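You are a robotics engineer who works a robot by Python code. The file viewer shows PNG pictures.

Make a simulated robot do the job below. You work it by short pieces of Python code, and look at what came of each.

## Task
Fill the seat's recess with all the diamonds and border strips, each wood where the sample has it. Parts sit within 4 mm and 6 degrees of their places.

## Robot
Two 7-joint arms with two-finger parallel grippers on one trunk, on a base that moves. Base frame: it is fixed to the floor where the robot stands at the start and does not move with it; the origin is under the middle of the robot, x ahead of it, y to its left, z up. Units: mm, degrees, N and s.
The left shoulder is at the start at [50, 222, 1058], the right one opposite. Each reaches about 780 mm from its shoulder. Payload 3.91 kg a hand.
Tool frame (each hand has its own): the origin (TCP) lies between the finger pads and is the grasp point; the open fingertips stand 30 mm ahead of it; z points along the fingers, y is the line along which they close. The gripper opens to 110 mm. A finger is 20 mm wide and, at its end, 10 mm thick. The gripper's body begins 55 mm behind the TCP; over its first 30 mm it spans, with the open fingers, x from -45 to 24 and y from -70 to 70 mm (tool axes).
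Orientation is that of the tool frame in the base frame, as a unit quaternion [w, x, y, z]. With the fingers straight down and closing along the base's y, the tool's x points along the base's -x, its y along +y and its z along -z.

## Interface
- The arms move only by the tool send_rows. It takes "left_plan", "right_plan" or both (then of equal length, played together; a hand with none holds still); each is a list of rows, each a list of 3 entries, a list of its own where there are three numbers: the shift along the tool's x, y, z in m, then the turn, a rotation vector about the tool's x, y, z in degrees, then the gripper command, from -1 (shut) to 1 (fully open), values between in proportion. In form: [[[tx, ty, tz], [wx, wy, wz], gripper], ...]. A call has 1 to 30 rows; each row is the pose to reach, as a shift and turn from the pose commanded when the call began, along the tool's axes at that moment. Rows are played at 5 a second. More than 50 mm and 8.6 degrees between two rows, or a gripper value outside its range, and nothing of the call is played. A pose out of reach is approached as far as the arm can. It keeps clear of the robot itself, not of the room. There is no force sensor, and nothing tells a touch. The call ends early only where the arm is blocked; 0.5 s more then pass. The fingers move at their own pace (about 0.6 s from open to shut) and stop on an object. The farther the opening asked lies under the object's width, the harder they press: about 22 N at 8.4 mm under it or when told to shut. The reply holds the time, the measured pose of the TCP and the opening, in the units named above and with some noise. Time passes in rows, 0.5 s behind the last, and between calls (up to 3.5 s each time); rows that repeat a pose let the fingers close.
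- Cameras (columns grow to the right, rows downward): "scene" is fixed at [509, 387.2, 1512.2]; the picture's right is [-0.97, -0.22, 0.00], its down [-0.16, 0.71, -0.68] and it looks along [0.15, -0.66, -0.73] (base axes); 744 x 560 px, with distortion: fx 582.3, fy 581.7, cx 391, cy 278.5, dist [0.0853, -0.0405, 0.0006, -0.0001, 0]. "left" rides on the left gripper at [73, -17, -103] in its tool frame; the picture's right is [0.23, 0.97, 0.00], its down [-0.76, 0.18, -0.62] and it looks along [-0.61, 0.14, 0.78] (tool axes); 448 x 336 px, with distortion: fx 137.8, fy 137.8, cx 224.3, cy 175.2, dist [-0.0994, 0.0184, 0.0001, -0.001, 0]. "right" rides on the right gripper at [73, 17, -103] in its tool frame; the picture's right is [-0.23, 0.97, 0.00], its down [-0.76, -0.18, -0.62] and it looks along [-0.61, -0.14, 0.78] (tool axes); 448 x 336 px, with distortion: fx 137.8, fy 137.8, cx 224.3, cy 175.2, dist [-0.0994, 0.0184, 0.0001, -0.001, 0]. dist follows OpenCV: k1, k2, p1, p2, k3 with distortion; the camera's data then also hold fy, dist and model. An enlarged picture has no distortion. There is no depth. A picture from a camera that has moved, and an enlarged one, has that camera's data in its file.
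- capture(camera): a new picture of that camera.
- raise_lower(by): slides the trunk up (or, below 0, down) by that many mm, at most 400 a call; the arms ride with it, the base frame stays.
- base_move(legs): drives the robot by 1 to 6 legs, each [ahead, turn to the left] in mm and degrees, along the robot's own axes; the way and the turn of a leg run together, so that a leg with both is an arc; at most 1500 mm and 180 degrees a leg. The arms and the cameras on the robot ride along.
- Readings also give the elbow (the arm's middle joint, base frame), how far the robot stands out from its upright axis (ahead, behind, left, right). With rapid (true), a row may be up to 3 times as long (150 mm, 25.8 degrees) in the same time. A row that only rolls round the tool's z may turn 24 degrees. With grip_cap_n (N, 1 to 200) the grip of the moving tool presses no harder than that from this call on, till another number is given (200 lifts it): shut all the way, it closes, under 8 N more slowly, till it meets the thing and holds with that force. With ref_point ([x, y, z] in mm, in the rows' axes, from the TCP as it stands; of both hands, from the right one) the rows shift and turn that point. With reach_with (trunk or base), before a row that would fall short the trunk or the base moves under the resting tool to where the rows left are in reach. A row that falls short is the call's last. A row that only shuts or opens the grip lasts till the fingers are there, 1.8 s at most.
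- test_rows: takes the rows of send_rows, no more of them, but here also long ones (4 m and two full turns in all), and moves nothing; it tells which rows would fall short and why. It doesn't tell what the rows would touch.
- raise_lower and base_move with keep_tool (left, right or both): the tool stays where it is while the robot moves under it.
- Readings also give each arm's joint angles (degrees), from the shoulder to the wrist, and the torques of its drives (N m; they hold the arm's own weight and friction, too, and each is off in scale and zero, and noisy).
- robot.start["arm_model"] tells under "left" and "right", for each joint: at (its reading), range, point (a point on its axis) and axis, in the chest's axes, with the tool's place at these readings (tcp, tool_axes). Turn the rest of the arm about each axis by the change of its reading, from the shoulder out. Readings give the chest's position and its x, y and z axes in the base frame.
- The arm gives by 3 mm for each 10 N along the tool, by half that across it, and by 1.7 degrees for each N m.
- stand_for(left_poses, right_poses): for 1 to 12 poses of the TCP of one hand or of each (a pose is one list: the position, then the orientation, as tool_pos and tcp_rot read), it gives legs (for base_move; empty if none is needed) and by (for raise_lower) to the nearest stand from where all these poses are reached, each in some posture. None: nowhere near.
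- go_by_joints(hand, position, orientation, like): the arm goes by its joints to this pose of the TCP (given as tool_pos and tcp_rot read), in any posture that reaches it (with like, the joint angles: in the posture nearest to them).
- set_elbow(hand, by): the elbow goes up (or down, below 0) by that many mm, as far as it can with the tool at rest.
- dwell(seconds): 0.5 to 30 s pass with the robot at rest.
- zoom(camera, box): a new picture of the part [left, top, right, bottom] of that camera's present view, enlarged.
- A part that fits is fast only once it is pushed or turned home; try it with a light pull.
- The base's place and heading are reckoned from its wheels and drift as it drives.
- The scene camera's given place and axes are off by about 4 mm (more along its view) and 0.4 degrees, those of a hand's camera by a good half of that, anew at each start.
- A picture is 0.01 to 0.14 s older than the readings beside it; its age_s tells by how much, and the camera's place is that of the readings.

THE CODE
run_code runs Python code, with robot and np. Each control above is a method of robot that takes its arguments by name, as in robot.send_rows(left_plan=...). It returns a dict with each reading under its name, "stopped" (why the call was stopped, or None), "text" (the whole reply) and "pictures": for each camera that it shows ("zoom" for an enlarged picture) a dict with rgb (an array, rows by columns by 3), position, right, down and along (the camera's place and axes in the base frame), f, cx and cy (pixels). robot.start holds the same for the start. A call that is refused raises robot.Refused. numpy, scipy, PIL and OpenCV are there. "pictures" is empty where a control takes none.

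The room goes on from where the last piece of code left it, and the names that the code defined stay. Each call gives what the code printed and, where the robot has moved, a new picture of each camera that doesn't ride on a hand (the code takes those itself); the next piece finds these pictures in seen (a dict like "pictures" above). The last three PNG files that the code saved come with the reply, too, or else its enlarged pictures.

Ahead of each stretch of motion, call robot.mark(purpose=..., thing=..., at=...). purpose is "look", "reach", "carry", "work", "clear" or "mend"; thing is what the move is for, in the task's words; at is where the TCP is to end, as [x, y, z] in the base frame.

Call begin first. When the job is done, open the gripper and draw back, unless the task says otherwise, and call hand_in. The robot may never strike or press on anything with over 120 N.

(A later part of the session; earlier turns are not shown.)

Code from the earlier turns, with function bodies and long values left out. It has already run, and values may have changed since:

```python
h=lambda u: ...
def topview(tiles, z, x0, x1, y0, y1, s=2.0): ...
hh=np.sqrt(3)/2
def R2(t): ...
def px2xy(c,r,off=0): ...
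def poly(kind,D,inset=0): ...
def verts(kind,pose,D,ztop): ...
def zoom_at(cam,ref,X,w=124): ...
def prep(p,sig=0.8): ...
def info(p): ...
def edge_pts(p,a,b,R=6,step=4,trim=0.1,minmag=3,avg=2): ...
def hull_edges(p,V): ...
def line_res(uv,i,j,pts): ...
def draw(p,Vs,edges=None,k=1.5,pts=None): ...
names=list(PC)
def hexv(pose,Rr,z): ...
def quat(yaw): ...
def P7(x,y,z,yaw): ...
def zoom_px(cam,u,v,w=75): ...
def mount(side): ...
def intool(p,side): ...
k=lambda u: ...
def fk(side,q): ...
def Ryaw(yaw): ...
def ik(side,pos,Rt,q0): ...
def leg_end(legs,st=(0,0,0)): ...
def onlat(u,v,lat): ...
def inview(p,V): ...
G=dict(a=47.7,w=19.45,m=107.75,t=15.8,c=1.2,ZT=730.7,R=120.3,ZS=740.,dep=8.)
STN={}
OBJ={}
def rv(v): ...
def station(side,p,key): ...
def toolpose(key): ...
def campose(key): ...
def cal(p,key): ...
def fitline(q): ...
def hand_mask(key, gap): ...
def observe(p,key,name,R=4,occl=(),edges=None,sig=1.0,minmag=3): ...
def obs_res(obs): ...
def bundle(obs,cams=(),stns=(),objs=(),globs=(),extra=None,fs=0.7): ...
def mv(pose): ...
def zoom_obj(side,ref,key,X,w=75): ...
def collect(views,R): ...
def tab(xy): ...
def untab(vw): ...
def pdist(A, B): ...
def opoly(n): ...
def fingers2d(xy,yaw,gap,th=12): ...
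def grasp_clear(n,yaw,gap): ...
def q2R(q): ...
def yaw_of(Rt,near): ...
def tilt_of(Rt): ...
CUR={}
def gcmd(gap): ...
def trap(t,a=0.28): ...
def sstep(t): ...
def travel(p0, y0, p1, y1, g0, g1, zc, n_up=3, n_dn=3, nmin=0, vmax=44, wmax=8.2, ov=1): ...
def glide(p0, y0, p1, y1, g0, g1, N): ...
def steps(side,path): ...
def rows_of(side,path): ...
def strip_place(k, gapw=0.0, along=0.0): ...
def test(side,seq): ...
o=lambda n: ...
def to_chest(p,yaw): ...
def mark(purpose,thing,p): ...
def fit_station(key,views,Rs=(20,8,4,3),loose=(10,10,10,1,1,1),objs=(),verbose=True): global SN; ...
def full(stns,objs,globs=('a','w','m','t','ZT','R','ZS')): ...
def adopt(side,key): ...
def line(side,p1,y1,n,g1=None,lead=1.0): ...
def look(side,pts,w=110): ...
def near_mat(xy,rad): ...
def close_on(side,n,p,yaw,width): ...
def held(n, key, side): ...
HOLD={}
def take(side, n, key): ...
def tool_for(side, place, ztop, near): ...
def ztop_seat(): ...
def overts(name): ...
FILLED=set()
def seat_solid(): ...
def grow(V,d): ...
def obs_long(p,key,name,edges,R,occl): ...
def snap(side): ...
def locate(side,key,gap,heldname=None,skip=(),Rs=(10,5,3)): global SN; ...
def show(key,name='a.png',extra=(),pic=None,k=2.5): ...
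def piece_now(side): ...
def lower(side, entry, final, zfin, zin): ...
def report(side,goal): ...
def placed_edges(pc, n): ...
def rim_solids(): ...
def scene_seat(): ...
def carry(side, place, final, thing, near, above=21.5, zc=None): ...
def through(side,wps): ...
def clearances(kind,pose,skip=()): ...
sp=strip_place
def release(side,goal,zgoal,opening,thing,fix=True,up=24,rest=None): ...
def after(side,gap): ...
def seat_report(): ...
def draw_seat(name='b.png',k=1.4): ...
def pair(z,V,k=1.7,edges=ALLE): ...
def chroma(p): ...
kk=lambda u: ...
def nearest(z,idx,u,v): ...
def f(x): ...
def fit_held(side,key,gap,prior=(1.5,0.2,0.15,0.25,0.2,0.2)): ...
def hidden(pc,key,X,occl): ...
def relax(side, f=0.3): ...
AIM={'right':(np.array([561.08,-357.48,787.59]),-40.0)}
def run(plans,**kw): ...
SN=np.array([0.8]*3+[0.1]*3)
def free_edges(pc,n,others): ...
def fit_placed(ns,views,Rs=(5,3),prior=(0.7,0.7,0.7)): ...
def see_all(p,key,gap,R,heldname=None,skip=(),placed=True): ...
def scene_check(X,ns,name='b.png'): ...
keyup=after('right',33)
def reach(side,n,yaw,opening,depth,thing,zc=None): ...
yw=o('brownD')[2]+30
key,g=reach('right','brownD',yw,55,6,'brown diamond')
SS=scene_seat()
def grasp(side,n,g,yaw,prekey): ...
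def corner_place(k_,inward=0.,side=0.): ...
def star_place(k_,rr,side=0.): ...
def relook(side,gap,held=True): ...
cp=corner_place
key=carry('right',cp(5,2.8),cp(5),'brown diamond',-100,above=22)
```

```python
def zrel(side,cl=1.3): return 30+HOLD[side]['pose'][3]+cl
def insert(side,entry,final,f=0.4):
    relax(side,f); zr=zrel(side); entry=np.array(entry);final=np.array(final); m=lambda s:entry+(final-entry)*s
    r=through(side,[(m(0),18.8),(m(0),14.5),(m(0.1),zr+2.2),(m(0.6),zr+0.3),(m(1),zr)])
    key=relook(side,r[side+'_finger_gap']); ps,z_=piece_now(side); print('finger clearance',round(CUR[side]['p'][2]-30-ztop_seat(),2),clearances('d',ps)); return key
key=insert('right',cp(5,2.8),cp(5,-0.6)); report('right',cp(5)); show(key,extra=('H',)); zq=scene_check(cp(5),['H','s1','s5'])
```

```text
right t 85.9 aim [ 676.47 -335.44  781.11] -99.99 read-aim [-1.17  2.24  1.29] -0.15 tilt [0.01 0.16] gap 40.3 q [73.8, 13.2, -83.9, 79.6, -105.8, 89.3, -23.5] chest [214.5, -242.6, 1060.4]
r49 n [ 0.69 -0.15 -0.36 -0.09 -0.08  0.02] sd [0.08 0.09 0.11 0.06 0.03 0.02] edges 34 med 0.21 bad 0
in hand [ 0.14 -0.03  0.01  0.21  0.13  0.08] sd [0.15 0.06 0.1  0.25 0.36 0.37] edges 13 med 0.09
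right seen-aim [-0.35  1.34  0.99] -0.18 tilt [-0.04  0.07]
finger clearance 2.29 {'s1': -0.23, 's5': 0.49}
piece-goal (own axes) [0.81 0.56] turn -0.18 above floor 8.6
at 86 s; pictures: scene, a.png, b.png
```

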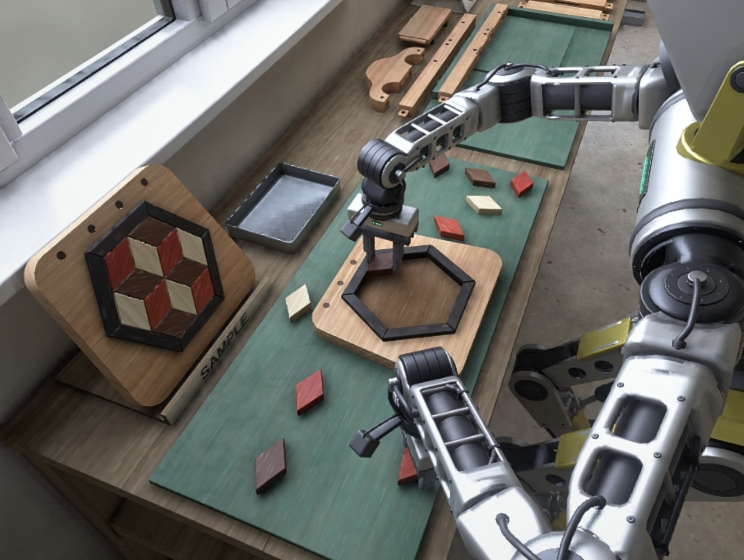

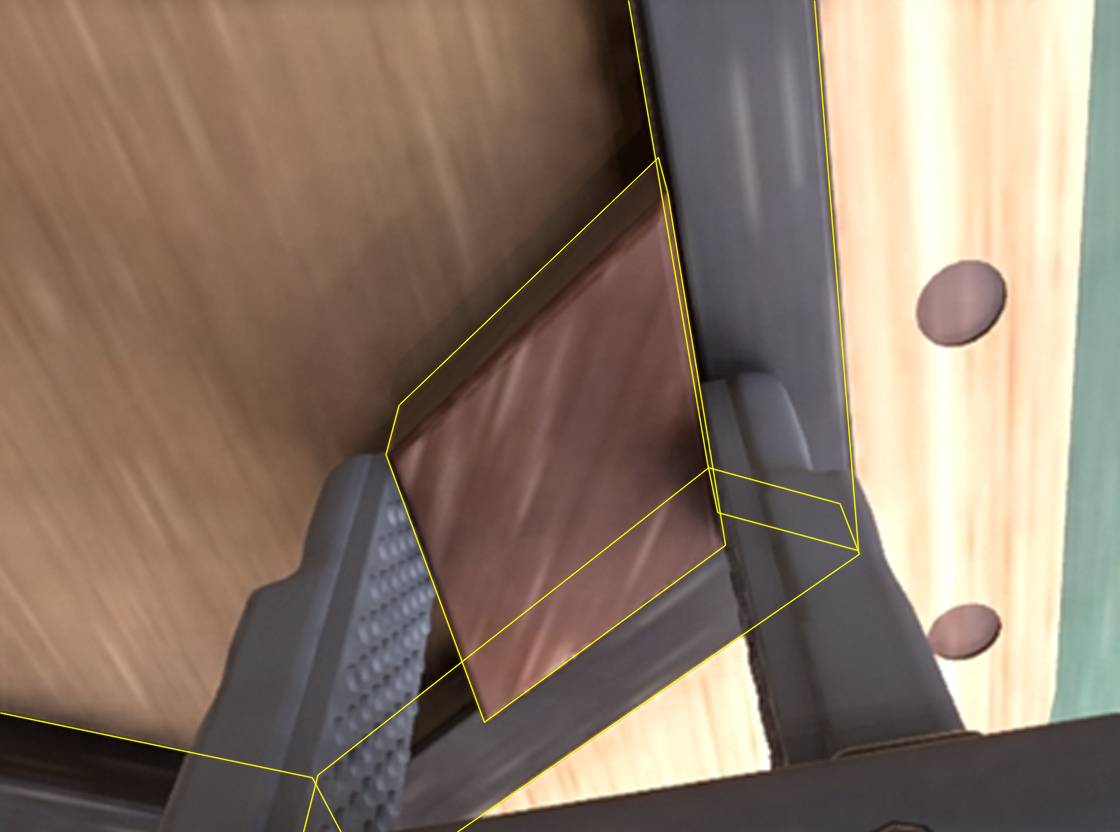

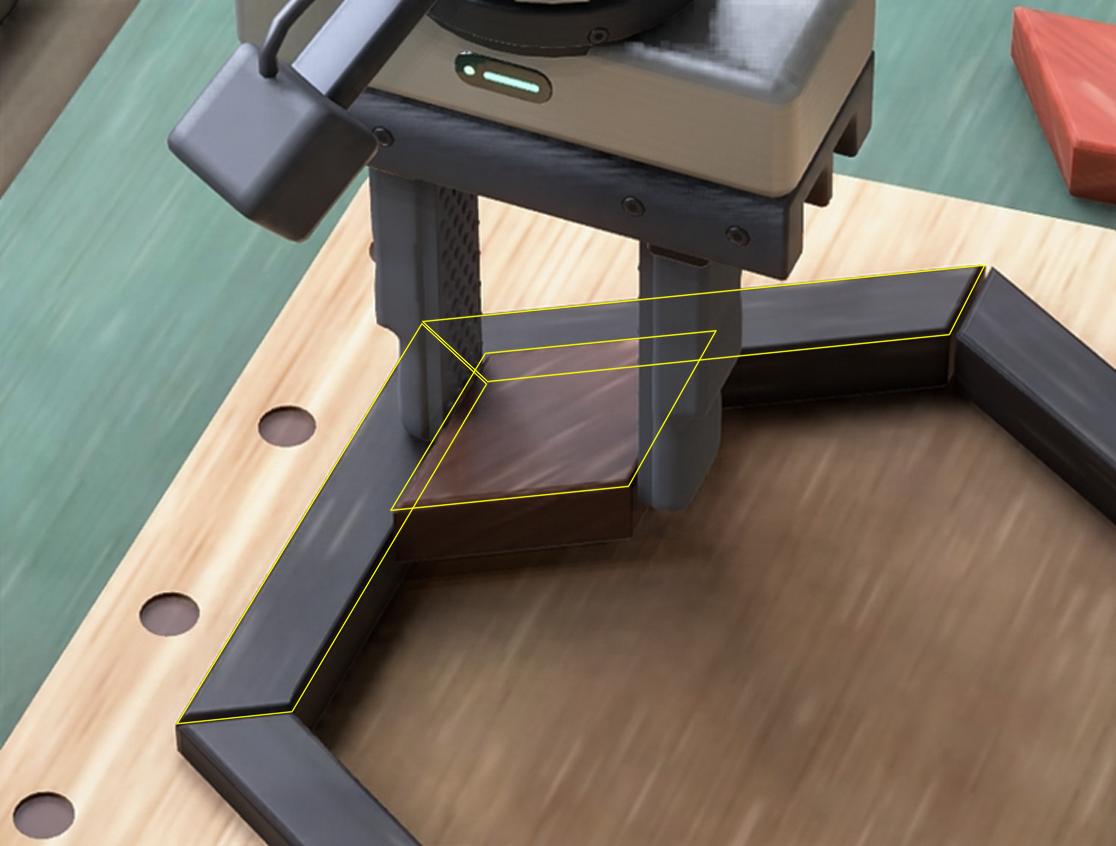

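```python
r=release('right',cp(5,-0.2),ztop_seat()+zrel('right',0.9),55,'brown diamond',rest=cp(5,0.3),up=20)
keyup=after('right',55); show(keyup,'c.png')
yw=o('redC')[2]+30-240
key,g=reach('right','redC',yw,55,6,'red diamond',zc=max(CUR['right']['p'][2],795)); show(key)
SS=scene_seat()
ob=fit_placed(['brownD'],[(p,'scene',None) for p in SS]+[(STN[keyup]['mid'],keyup,55)]); seat_report(); draw_seat()
```

```text
right t 87.7 aim [ 676.16 -335.18  800.71] -99.99 read-aim [-1.16 -1.52 -0.41] 0.17 tilt [-0.18 -0.15] gap 55.4 q [75.6, 13.5, -82.9, 80.4, -104.5, 91.2, -23.6] chest [214.9, -242.8, 1060.3]
r50 n [ 1.42 -0.36 -0.68 -0.01 -0.11 -0.02] sd [0.11 0.11 0.12 0.06 0.04 0.03] edges 37 med 0.24 bad 6
right seen-aim [ 1.39 -1.27 -0.37] 0.06 tilt [ 0.13 -0.13]
(9, np.float64(39.8), np.float64(7.8)) clear (26.6, 'seat')
right t 90.0 aim [ 575.97 -483.74  755.96] -64.78 read-aim [-0.57  0.54  0.14] -0.05 tilt [-0.12 -0.19] gap 55.4 q [69.2, 47.3, -87.0, 110.8, -107.6, 83.7, -60.4] chest [214.9, -242.8, 1060.4]
r51 n [ 0.53  0.89  0.44  0.18 -0.1   0.01] sd [0.08 0.04 0.08 0.08 0.06 0.04] edges 22 med 0.28 bad 1
right seen-aim [-0.25  0.48  0.31] 0.07 tilt [-0.02 -0.02]
brownD moved (own axes) [0.1 0.3] 0.46 sd [0.08 0.09 0.22] edges 10
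   brownD [ 62.97 -36.24] {'s1': 0.18, 's5': 0.11}
   s1 [93.27  0.45] {'wall0': 0.2, 'wall1': 0.25, 'wall5': 1.03, 'brownD': 0.18, 's2': 0.5, 's5': 0.52}
   s2 [46.74 80.73] {'wall0': 0.4, 'wall1': -0.19, 'wall2': 0.86, 's1': 0.5, 's3': 0.34}
   s3 [-46.36  80.77] {'wall1': 0.57, 'wall2': 0.16, 'wall3': 0.85, 's2': 0.34, 's4': 1.07}
   s4 [-93.22  -0.06] {'wall2': 0.72, 'wall3': 0.24, 'wall4': 0.61, 's3': 1.07, 's6': 1.27}
   s5 [ 47.25 -80.45] {'wall0': 0.1, 'wall4': 1.15, 'wall5': -0.05, 'brownD': 0.11, 's1': 0.52, 's6': 1.31}
   s6 [-46.44 -81.14] {'wall3': 0.78, 'wall4': -0.19, 'wall5': 0.28, 's4': 1.27, 's5': 1.31}
at 90 s; pictures: scene, c.png, a.png, b.png
```

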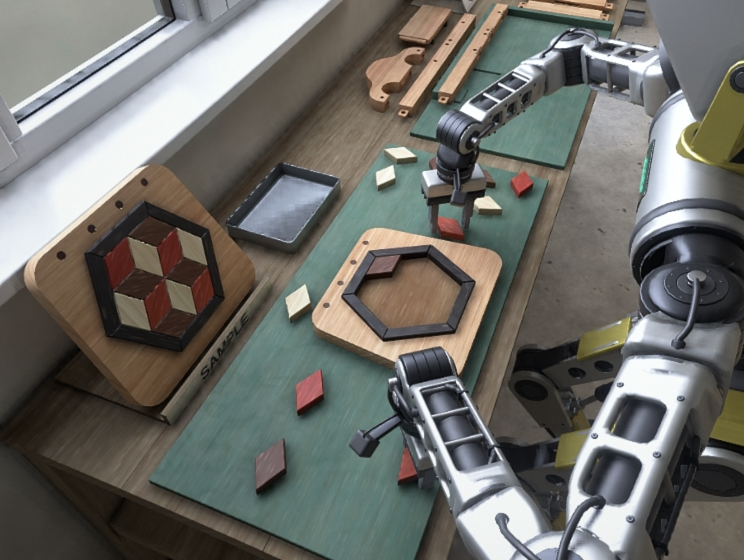

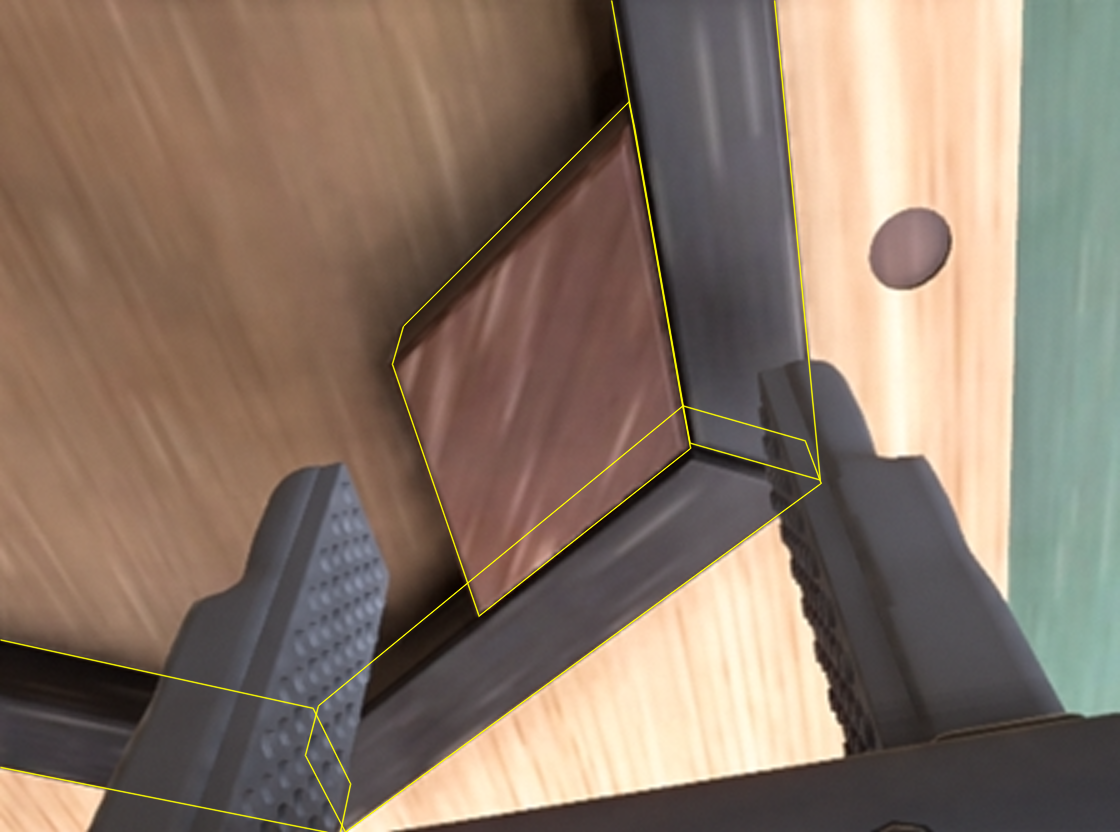

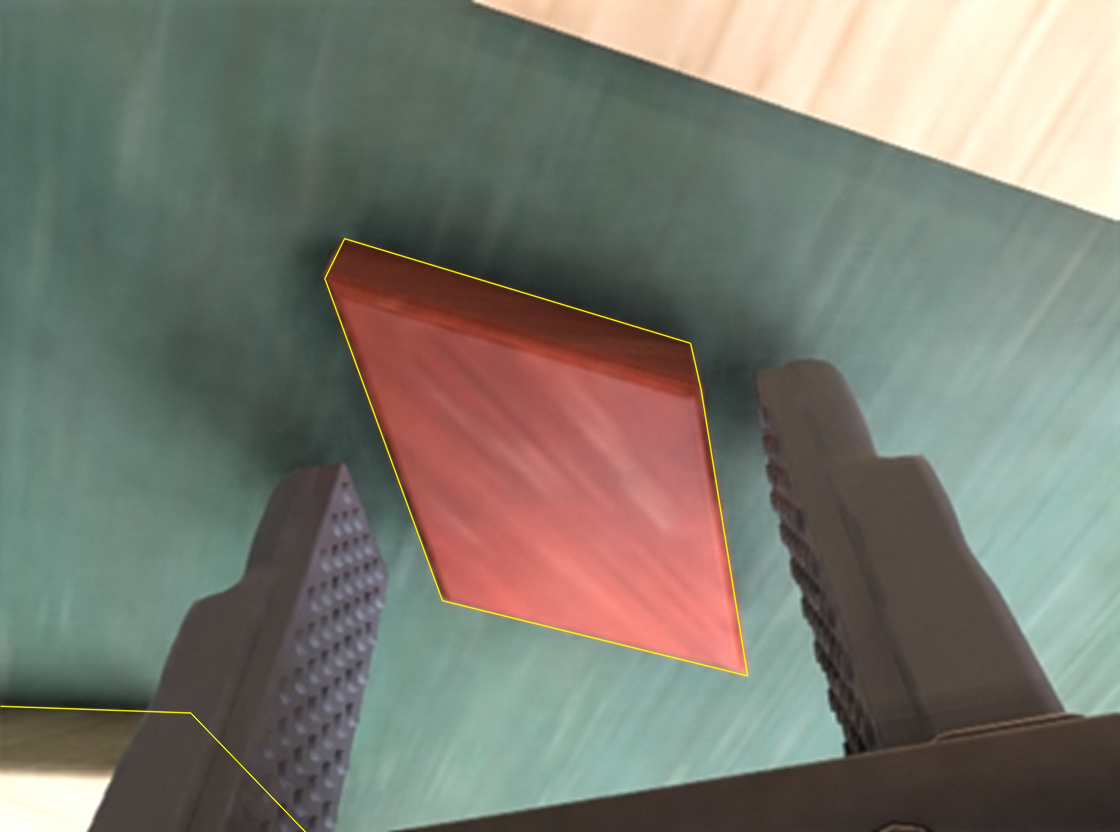

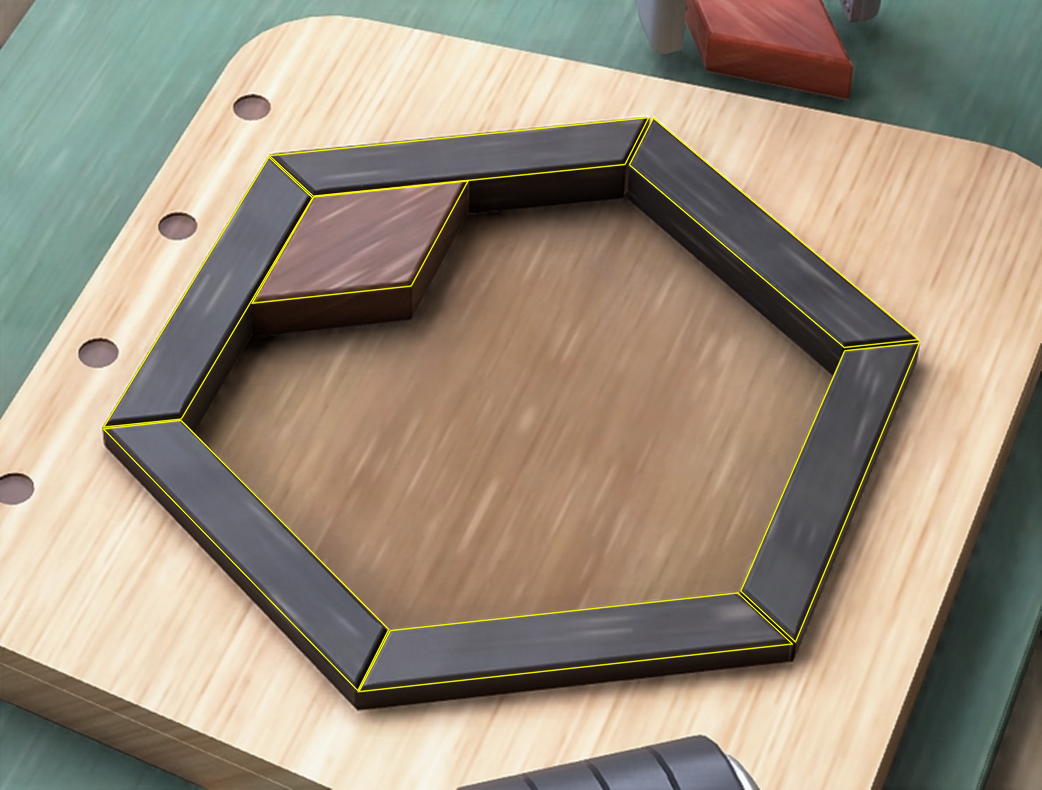

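```python
SD={}
_locate=locate
def locate(side,key,gap,heldname=None,skip=(),Rs=(10,5,3)):
    global SN
    old=SN; SN=np.array([1.5]*3+[0.15]*3)
    for R in Rs:
        ob=sum([see_all(t,key,gap,R,heldname,skip) for t in STN[key]['tiles']],[])
        s,sd=bundle(ob,stns=(key,),fs=3 if R>6 else 0.7)
    SN=old; rr=np.abs(obs_res(ob)).max(1); SD[key]=(sd[:3].max(),np.median(rr))
    print(key,'n',STN[key]['n'],'sd',sd[:6],'edges',len(ob),'med',np.median(rr).round(2),'bad',int((rr>1).sum()))
    return ob
def hover_ok(side,key):
    d=OBJ['H']['pose']-HOLD[side]['pose']; e=CUR[side]['p']-AIM[side][0]
    return SD[key][0]<0.4 and SD[key][1]<0.7 and np.abs(d[:2]).max()<0.9 and abs(d[2])<0.8 and np.linalg.norm(e)<4
key,gap=grasp('right','redC',g,yw,key)
key=carry('right',cp(3,2.8),cp(3),'red diamond',-100,above=22); show(key,'c.png',extra=('H',))
if hover_ok('right',key):
    key=insert('right',cp(3,2.8),cp(3,-0.8)); report('right',cp(3)); show(key,extra=('H',)); zq=scene_check(cp(3),['H','s4','s6'])
```

```text
right t 90.7 aim [ 575.71 -483.25  756.27] -64.72 read-aim [-0.41 -0.05 -0.37] -0.12 tilt [-0.12 -0.19] gap 40.4 q [69.2, 47.3, -87.0, 110.8, -107.7, 83.7, -60.4] chest [214.9, -242.8, 1060.4]
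r52 n [ 0.68  0.86  0.29  0.2  -0.11  0.01] sd [0.11 0.04 0.09 0.09 0.05 0.04] edges 16 med 0.2 bad 1
held redC [ -0.54   0.    30.   -24.31   0.     0.  ] -0.04
in hand [ 0.11  0.26  0.01  0.32 -0.01 -0.01] sd [0.15 0.15 0.2  0.32 0.28 0.29] edges 9 med 0.05
(10, np.float64(38.4), np.float64(7.8))
right t 92.9 aim [ 553.88 -311.66  795.8 ] -100.0 read-aim [-1.78 -0.04  0.4 ] 0.02 tilt [-0.18 -0.15] gap 40.2 q [70.7, 18.9, -84.7, 109.9, -107.5, 95.3, 0.0] chest [214.9, -242.8, 1060.4]
r53 n [ 0.63  0.14 -0.75 -0.06 -0.02 -0.02] sd [0.14 0.13 0.14 0.08 0.07 0.05] edges 27 med 0.13 bad 1
in hand [ 0.12  0.16 -0.07  0.05 -0.03 -0.03] sd [0.15 0.14 0.2  0.28 0.36 0.37] edges 9 med 0.08
right seen-aim [0.05 0.12 0.27] -0.03 tilt [-0.09 -0.2 ]
right t 94.3 aim [ 550.5  -312.89  781.11] -100.0 read-aim [1.6  0.39 0.29] -0.07 tilt [-0.07  0.09] gap 40.2 q [69.3, 19.4, -85.9, 109.7, -109.3, 93.7, -0.4] chest [214.9, -242.7, 1060.4]
r54 n [ 0.7  -0.31  0.09 -0.05 -0.04 -0.01] sd [0.13 0.1  0.12 0.07 0.06 0.04] edges 27 med 0.16 bad 1
in hand [-0.05  0.12 -0.01 -0.16  0.   -0.08] sd [0.15 0.14 0.2  0.28 0.36 0.37] edges 9 med 0.11
right seen-aim [2.06 0.01 0.87] -0.04 tilt [-0.02 -0.01]
finger clearance 2.17 {'s4': 1.08, 's6': 0.63}
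piece-goal (own axes) [0.69 1.13] turn -0.04 above floor 8.18
at 94 s; pictures: scene, c.png, a.png, b.png
```

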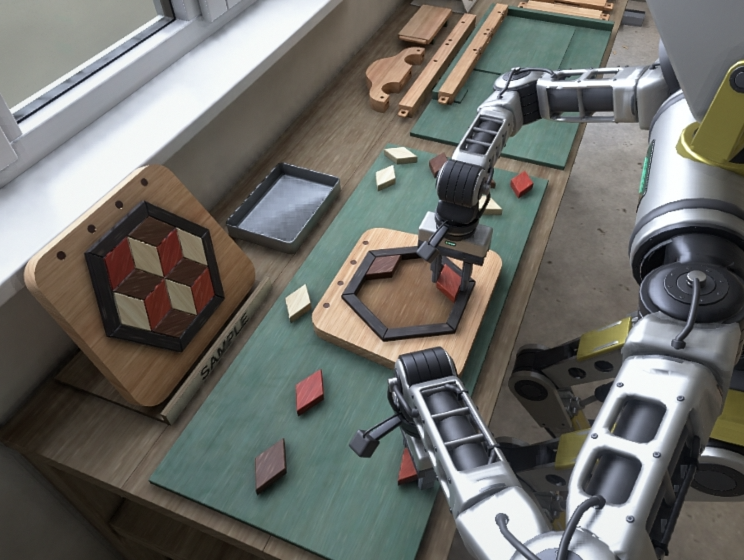

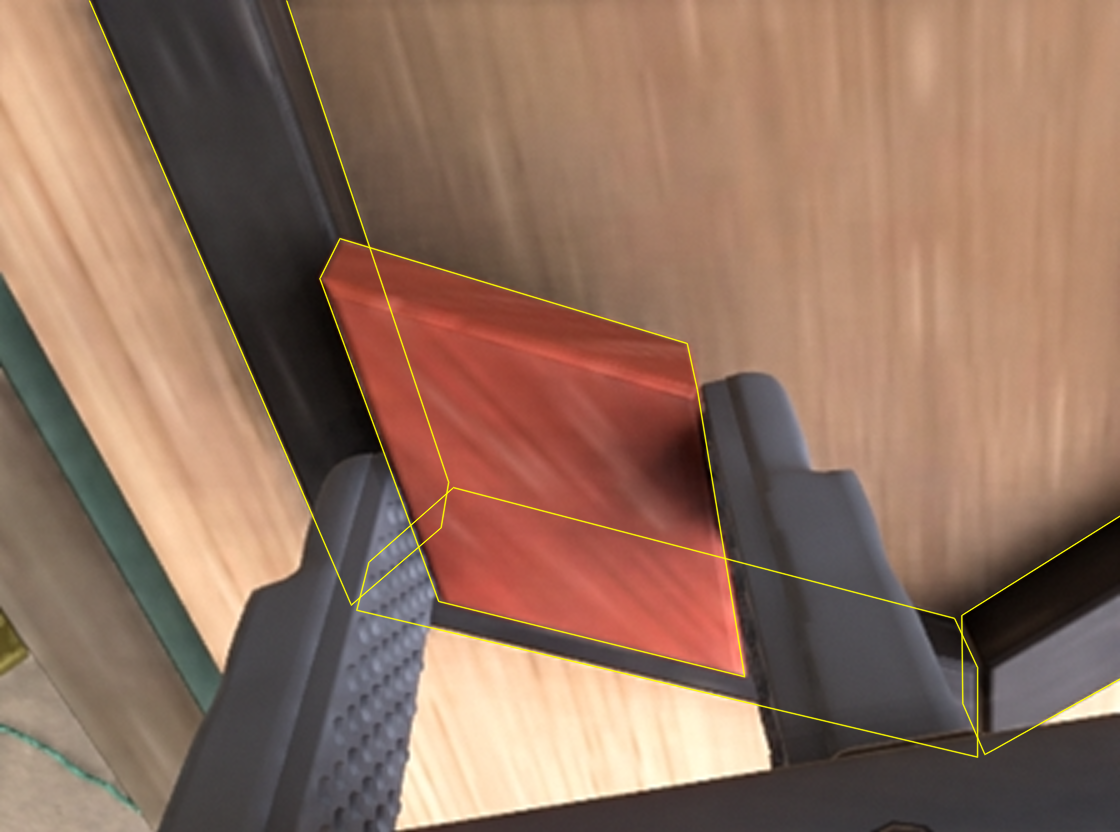

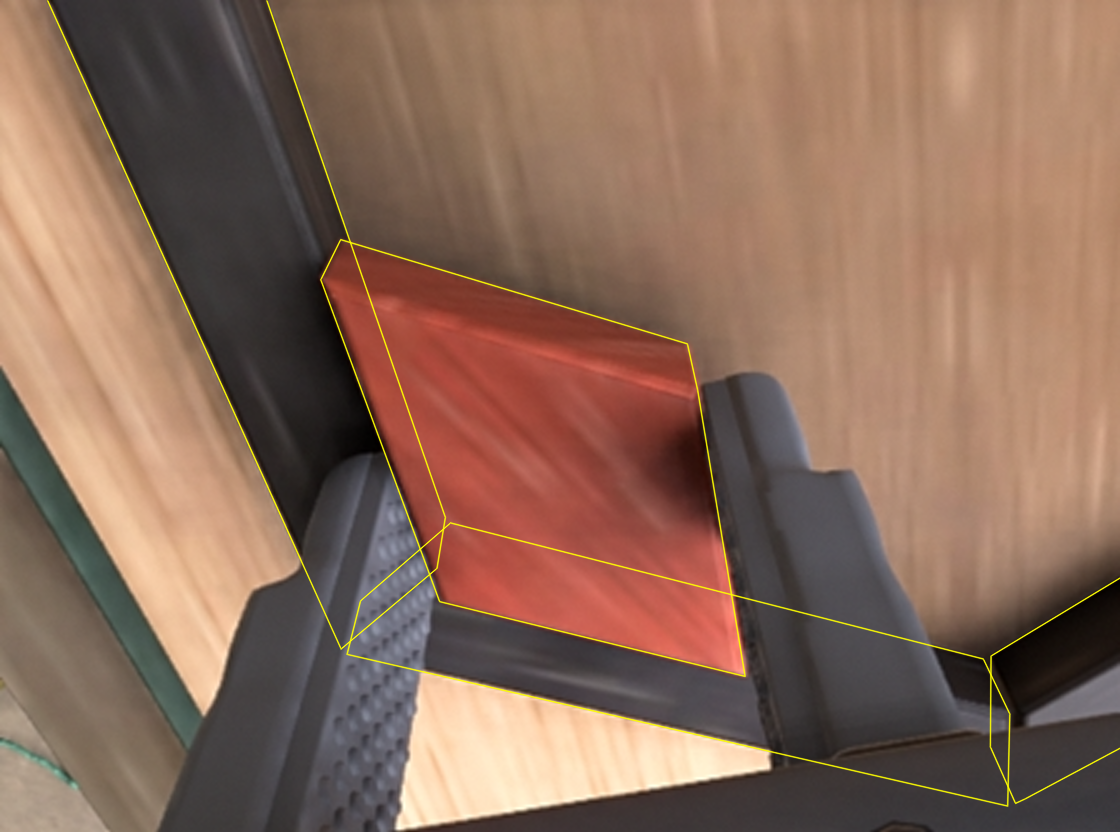

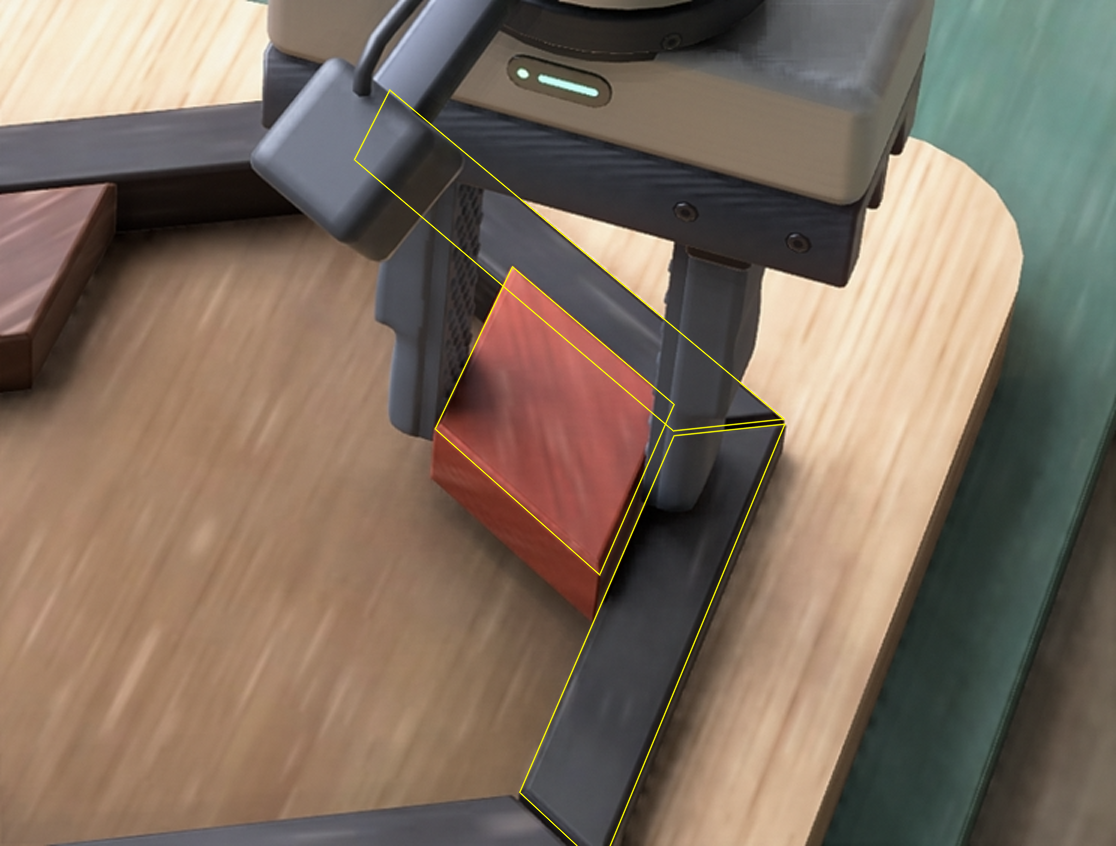

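```python
def finish(side,goal,rest,thing,nxt=None,opening=55):
    n=HOLD[side]['n']
    r=release(side,goal,ztop_seat()+zrel(side,0.9),opening,thing,rest=rest,up=20,fix=goal is not None)
    keyup=after(side,opening); show(keyup,'c.png'); out=None
    if nxt:
        m,yaw,op,th=nxt
        out=reach(side,m,yaw,op,6,th,zc=max(CUR[side]['p'][2],795)); show(out[0])
    global SS
    SS=scene_seat()
    ob=fit_placed([n],[(p,'scene',None) for p in SS]+[(STN[keyup]['mid'],keyup,opening)])
    print('  ',n,tab(o(n)),clearances('d',o(n),skip=(n,))); draw_seat(); return out
yw=o('creamD')[2]-210
key,g=finish('right',cp(3,-0.4),cp(3,0.3),'red diamond',('creamD',yw,55,'cream diamond'))
```

```text
right t 96.1 aim [ 550.87 -312.75  800.71] -100.0 read-aim [-4.57  0.35 -2.41] -0.07 tilt [0.01 0.16] gap 55.0 q [70.7, 19.5, -84.5, 111.5, -107.4, 95.5, 1.0] chest [214.9, -242.8, 1060.3]
r55 n [ 0.27 -0.22 -0.79 -0.06 -0.15  0.  ] sd [0.16 0.14 0.16 0.08 0.07 0.05] edges 28 med 0.22 bad 5
right seen-aim [-2.08  0.19 -1.59] -0.08 tilt [0.18 0.08]
(12, np.float64(38.2), np.float64(7.4)) clear (35.9, 'brownC')
right t 99.0 aim [ 515.34 -568.53  755.96] -50.39 read-aim [ 0.16 -0.07  1.14] -0.02 tilt [-0.31  0.15] gap 55.0 q [67.4, 67.9, -88.2, 120.6, -107.2, 78.0, -84.6] chest [215.6, -242.9, 1061.7]
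r56 n [-0.57 -0.42  0.53  0.02 -0.15 -0.03] sd [0.08 0.08 0.07 0.07 0.07 0.04] edges 19 med 0.14 bad 1
right seen-aim [ 0.05 -0.27  0.91] 0.06 tilt [-0.06  0.21]
redC moved (own axes) [-0.06  1.29] -1.06 sd [0.07 0.11 0.28] edges 7
   redC [-62.1  -35.78] {'s4': 0.89, 's6': 0.78}
at 99 s; pictures: scene, c.png, a.png, b.png
```

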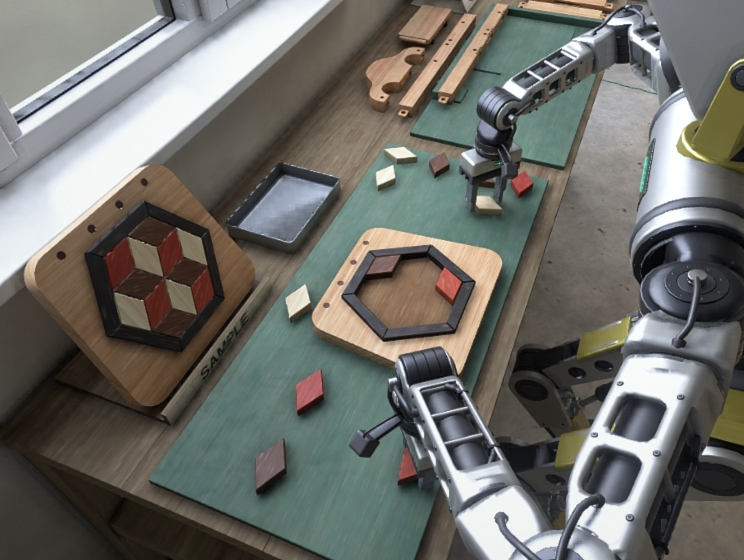

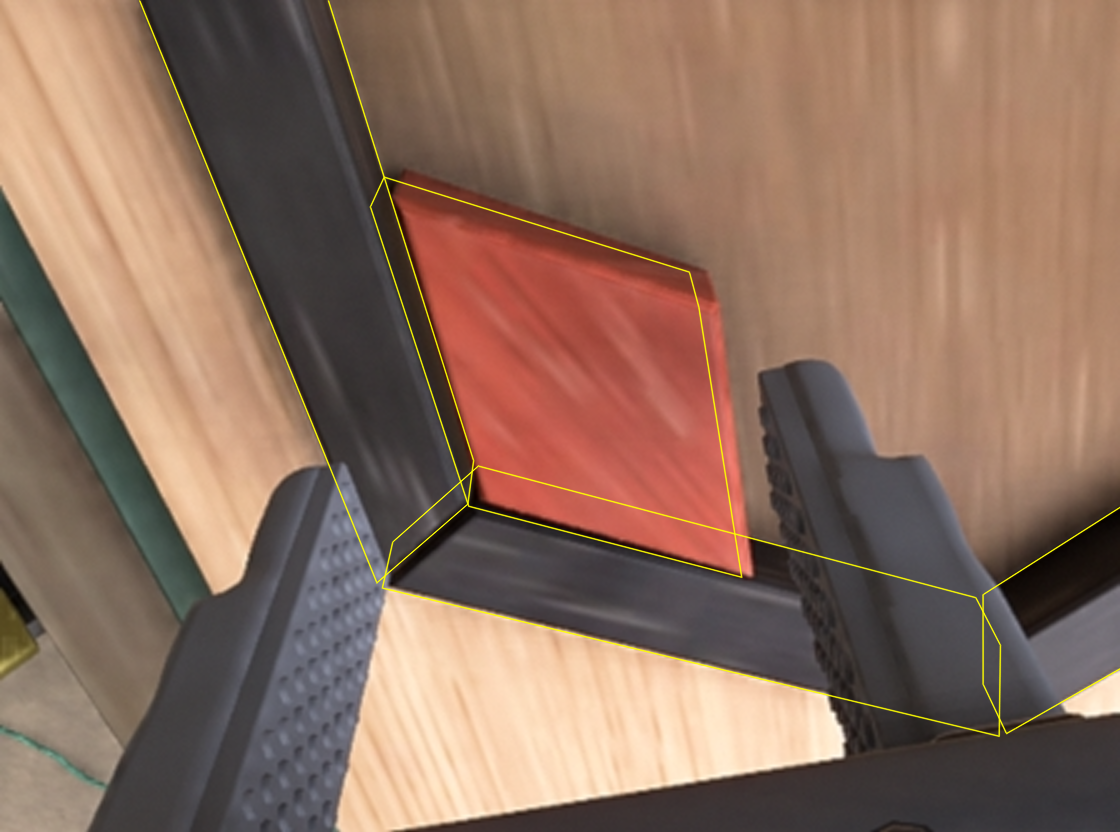

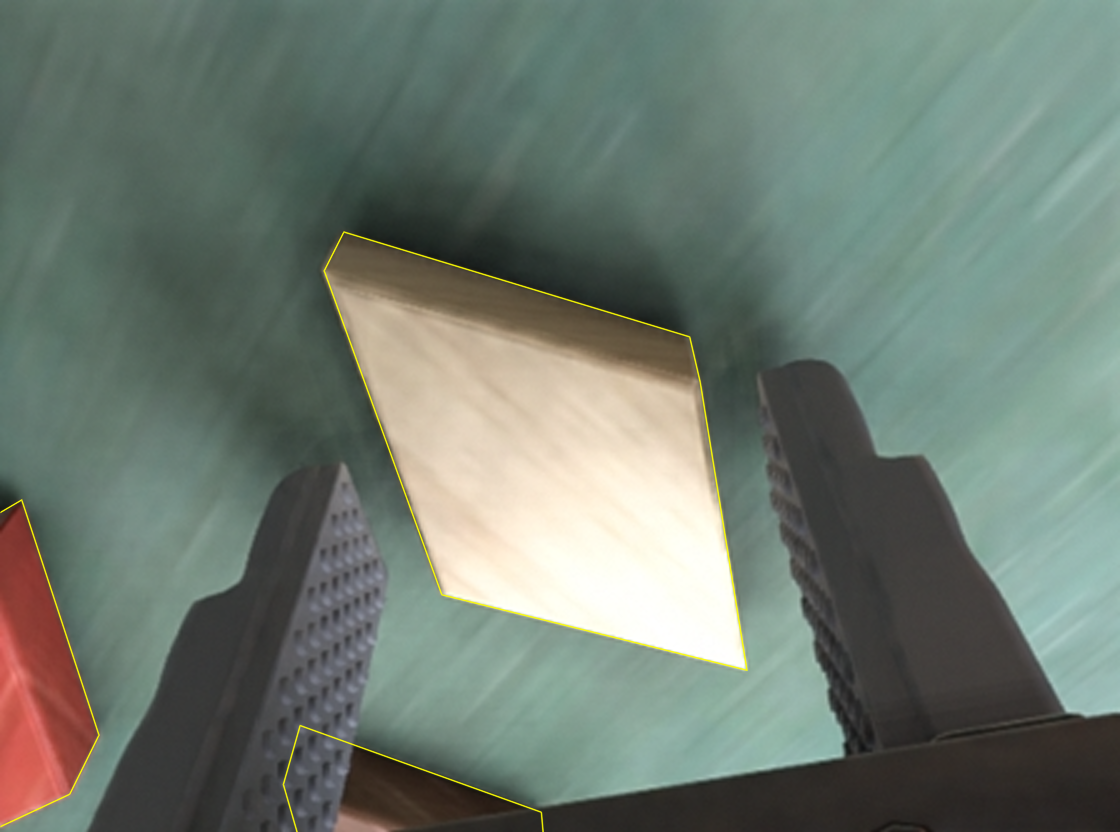

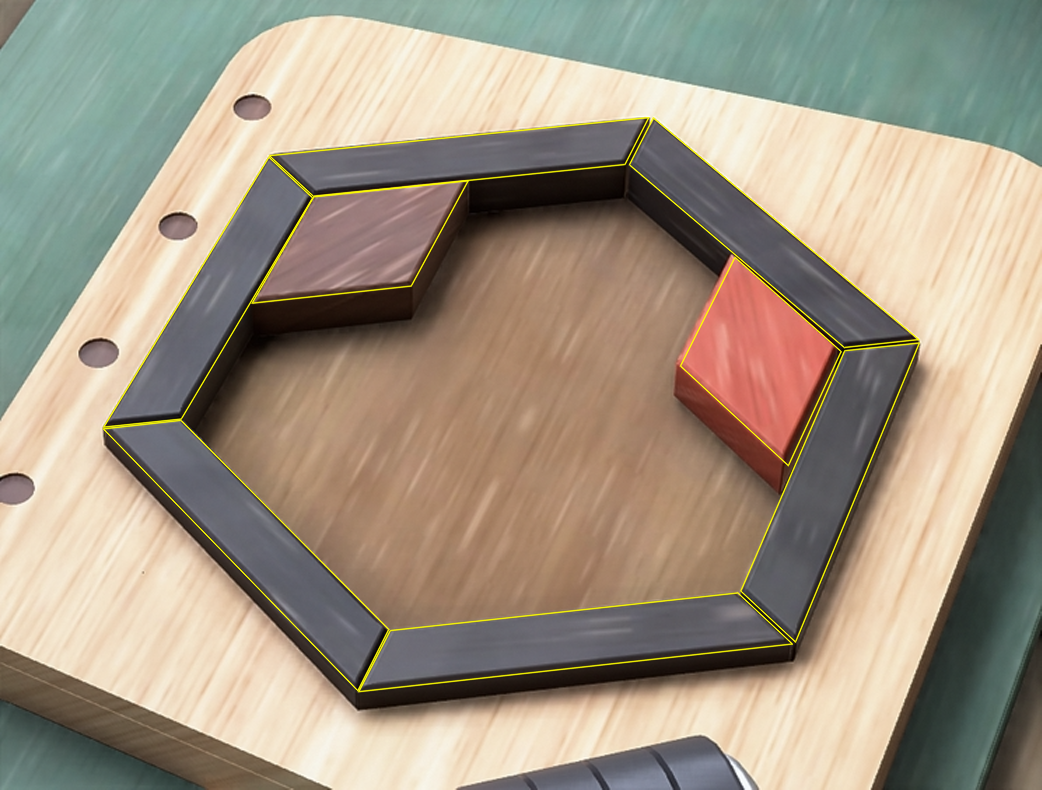

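```python
_fp=fit_placed
def fit_placed(ns,views,Rs=(12,6,3),prior=(3,3,3)):
    p0={n:o(n).copy() for n in ns}; seat=[m for m in names if OBJ[m]['where']=='seat']
    for R in Rs:
        ob=[]
        for p,key_,gap in views:
            for n in ns:
                pc=cal(p,key_)
                if not inview(pc,overts(n)): continue
                oth=[m for m in seat if m!=n]
                oc=(hand_mask(key_,gap) if gap else [])+rim_solids()+[grow(overts(m),0.3) for m in oth]
                ob+=observe(p,key_,n,R=R,occl=oc,edges=free_edges(pc,n,oth))
        if not ob: print('no edges'); return ob
        s,sd=bundle(ob,objs=ns,extra=lambda:np.concatenate([(o(n)-p0[n])/np.array(prior) for n in ns]),fs=3 if R>6 else 0.7)
    for i,n in enumerate(ns): print(n,'moved (own axes)',R2(-p0[n][2])@(o(n)[:2]-p0[n][:2]),round(o(n)[2]-p0[n][2],2),'sd',sd[3*i:3*i+3],'edges',sum(x['obj']==n for x in ob),'med',np.median(np.abs(obs_res(ob))).round(2))
    return ob
ob=fit_placed(['redC'],[(p,'scene',None) for p in SS]+[(STN['r55']['mid'],'r55',55)])
print(clearances('d',o('redC'),skip=('redC',)),R2(-cp(3)[2])@(o('redC')[:2]-cp(3)[:2]),o('redC')[2]-cp(3)[2])
for a_ in ((2.8,0),(2.8,1),(0,0)): print(a_,clearances('d',cp(4,*a_)))
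draw_seat(); show('r55','c.png')
```

```text
redC moved (own axes) [1.44 0.79] -0.13 sd [0.04 0.11 0.2 ] edges 11 med 0.18
{'s4': 2.26, 's6': 0.62} [1.4  2.35] -1.183445501898575
(2.8, 0) {'redC': 0.08, 'brownD': 1.92, 's5': 2.25, 's6': 2.31}
(2.8, 1) {'redC': 1.08, 'brownD': 0.92, 's5': 1.74, 's6': 2.8}
(0, 0) {'redC': 0.73, 'brownD': 2.22, 's5': -0.17, 's6': -0.12}
at 99 s; pictures: b.png, c.png
```

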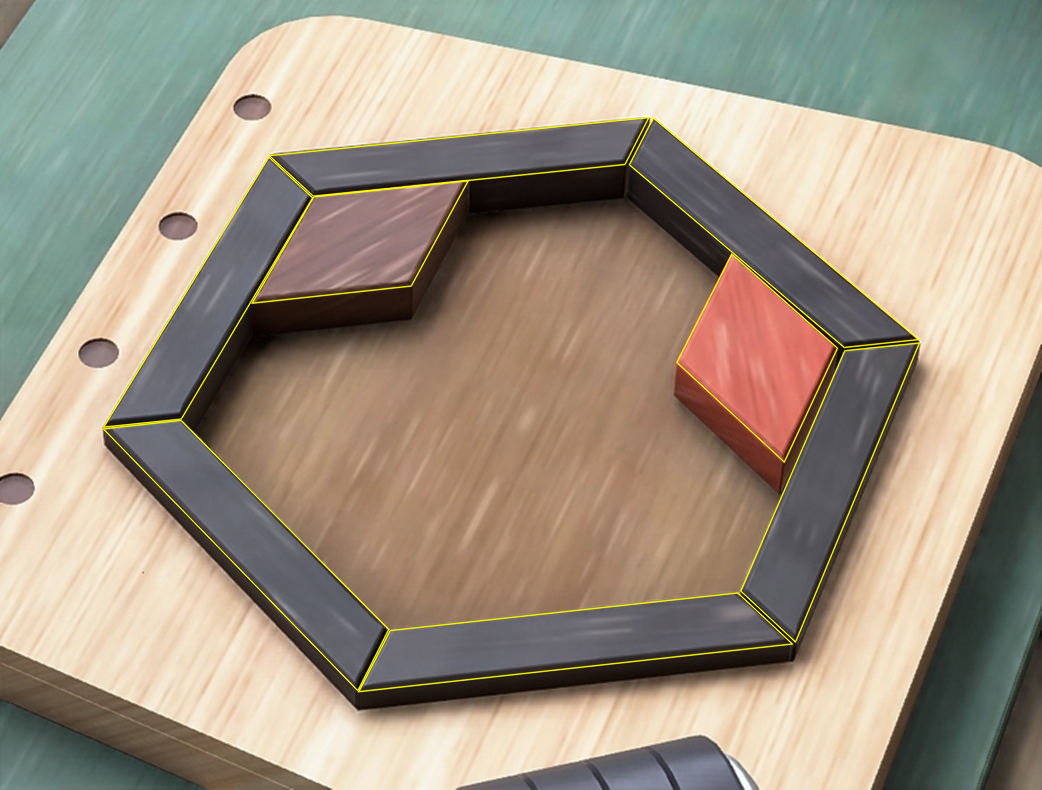

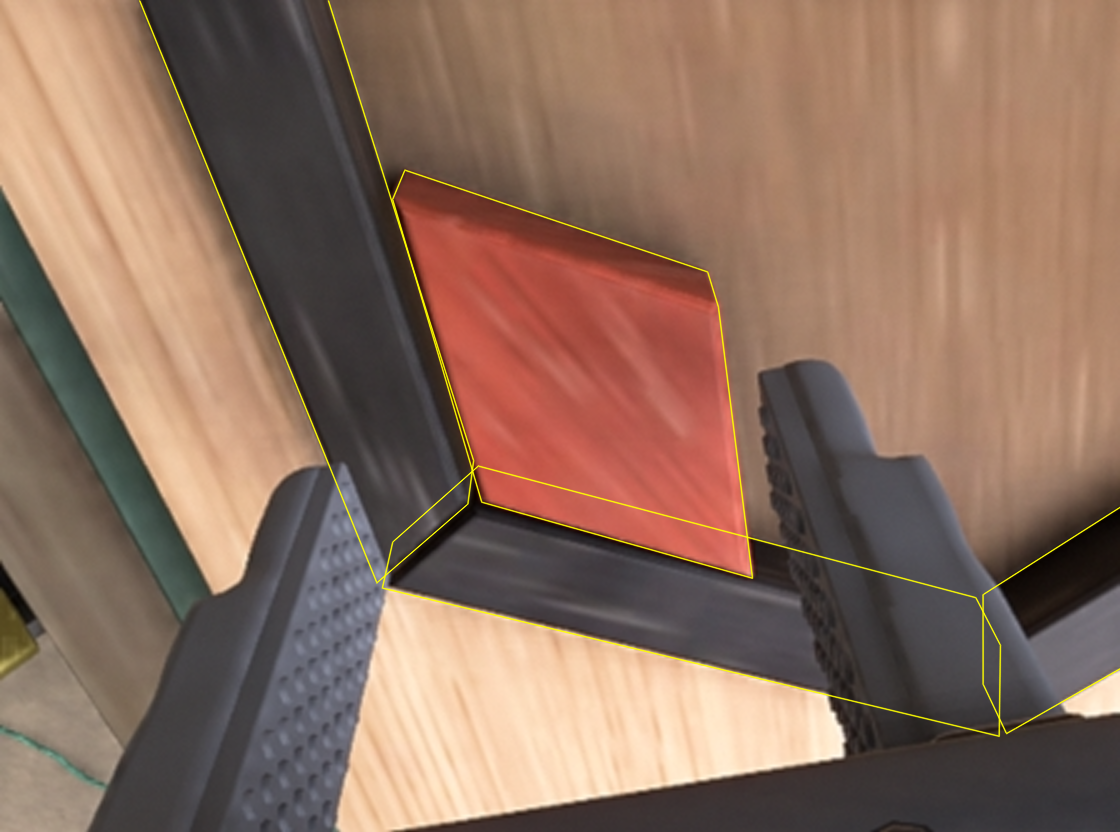

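```python
key,gap=grasp('right','creamD',g,yw,key)
key=carry('right',cp(4,2.6,1.0),cp(4),'cream diamond',-40,above=22); show(key,'c.png',extra=('H',))
if hover_ok('right',key):
    key=insert('right',cp(4,2.6,1.0),cp(4,-0.3,0.0)); report('right',cp(4)); show(key,extra=('H',)); zq=scene_check(cp(4),['H','s5','s6','redC','brownD'])
```

```text
right t 99.5 aim [ 515.34 -568.53  755.96] -50.39 read-aim [-0.14  0.73 -0.76] -0.02 tilt [-0.21  0.1 ] gap 40.3 q [67.2, 67.9, -88.2, 120.6, -107.3, 77.9, -84.6] chest [215.6, -242.8, 1061.8]
r57 n [ 0.34  0.72  0.41  0.02 -0.1  -0.03] sd [0.14 0.24 0.09 0.12 0.08 0.06] edges 12 med 0.11 bad 0
right seen-aim [ 0.19 -0.21  0.03] 0.03 tilt [0.04 0.18]
held creamD [  0.23   0.    30.   -24.03   0.     0.  ] 0.07
in hand [-0.13  0.06  0.02  0.02 -0.05 -0.02] sd [0.15 0.15 0.2  0.32 0.28 0.29] edges 9 med 0.1
(11, np.float64(43.9), np.float64(2.0))
right t 102.0 aim [ 608.59 -357.72  795.82] -40.01 read-aim [-0.59  0.02 -4.52] 0.03 tilt [-0.12 -0.32] gap 40.3 q [74.8, 23.7, -87.0, 100.6, -104.4, 90.0, -72.7] chest [215.6, -242.7, 1062.7]
r58 n [-0.79 -0.53 -0.22 -0.11 -0.11 -0.02] sd [0.08 0.1  0.07 0.05 0.04 0.02] edges 34 med 0.28 bad 0
in hand [ 0.31  0.13 -0.07  0.23 -0.07  0.05] sd [0.14 0.14 0.2  0.28 0.36 0.37] edges 9 med 0.08
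right seen-aim [-0.75  0.64 -3.14] 0.03 tilt [-0.06 -0.52]
right t 103.2 aim [ 607.1  -360.4   781.11] -40.01 read-aim [ 1.3   1.3  -0.41] 0.13 tilt [-0.18  0.19] gap 40.3 q [73.6, 24.3, -87.6, 100.3, -105.3, 88.4, -73.4] chest [215.5, -242.5, 1062.8]
r59 n [-0.56  0.58 -0.4  -0.03 -0.12 -0.05] sd [0.07 0.1  0.07 0.05 0.04 0.02] edges 30 med 0.25 bad 1
in hand [ 0.36  0.18 -0.08  0.2  -0.01  0.05] sd [0.14 0.14 0.2  0.28 0.36 0.37] edges 9 med 0.06
right seen-aim [0.68 1.52 0.95] 0.09 tilt [-0.04  0.07]
finger clearance 2.25 {'redC': 0.49, 'brownD': 1.55, 's5': 0.85, 's6': 1.25}
piece-goal (own axes) [0.38 1.34] turn 0.09 above floor 8.24
at 103 s; pictures: scene, c.png, a.png, b.png
```

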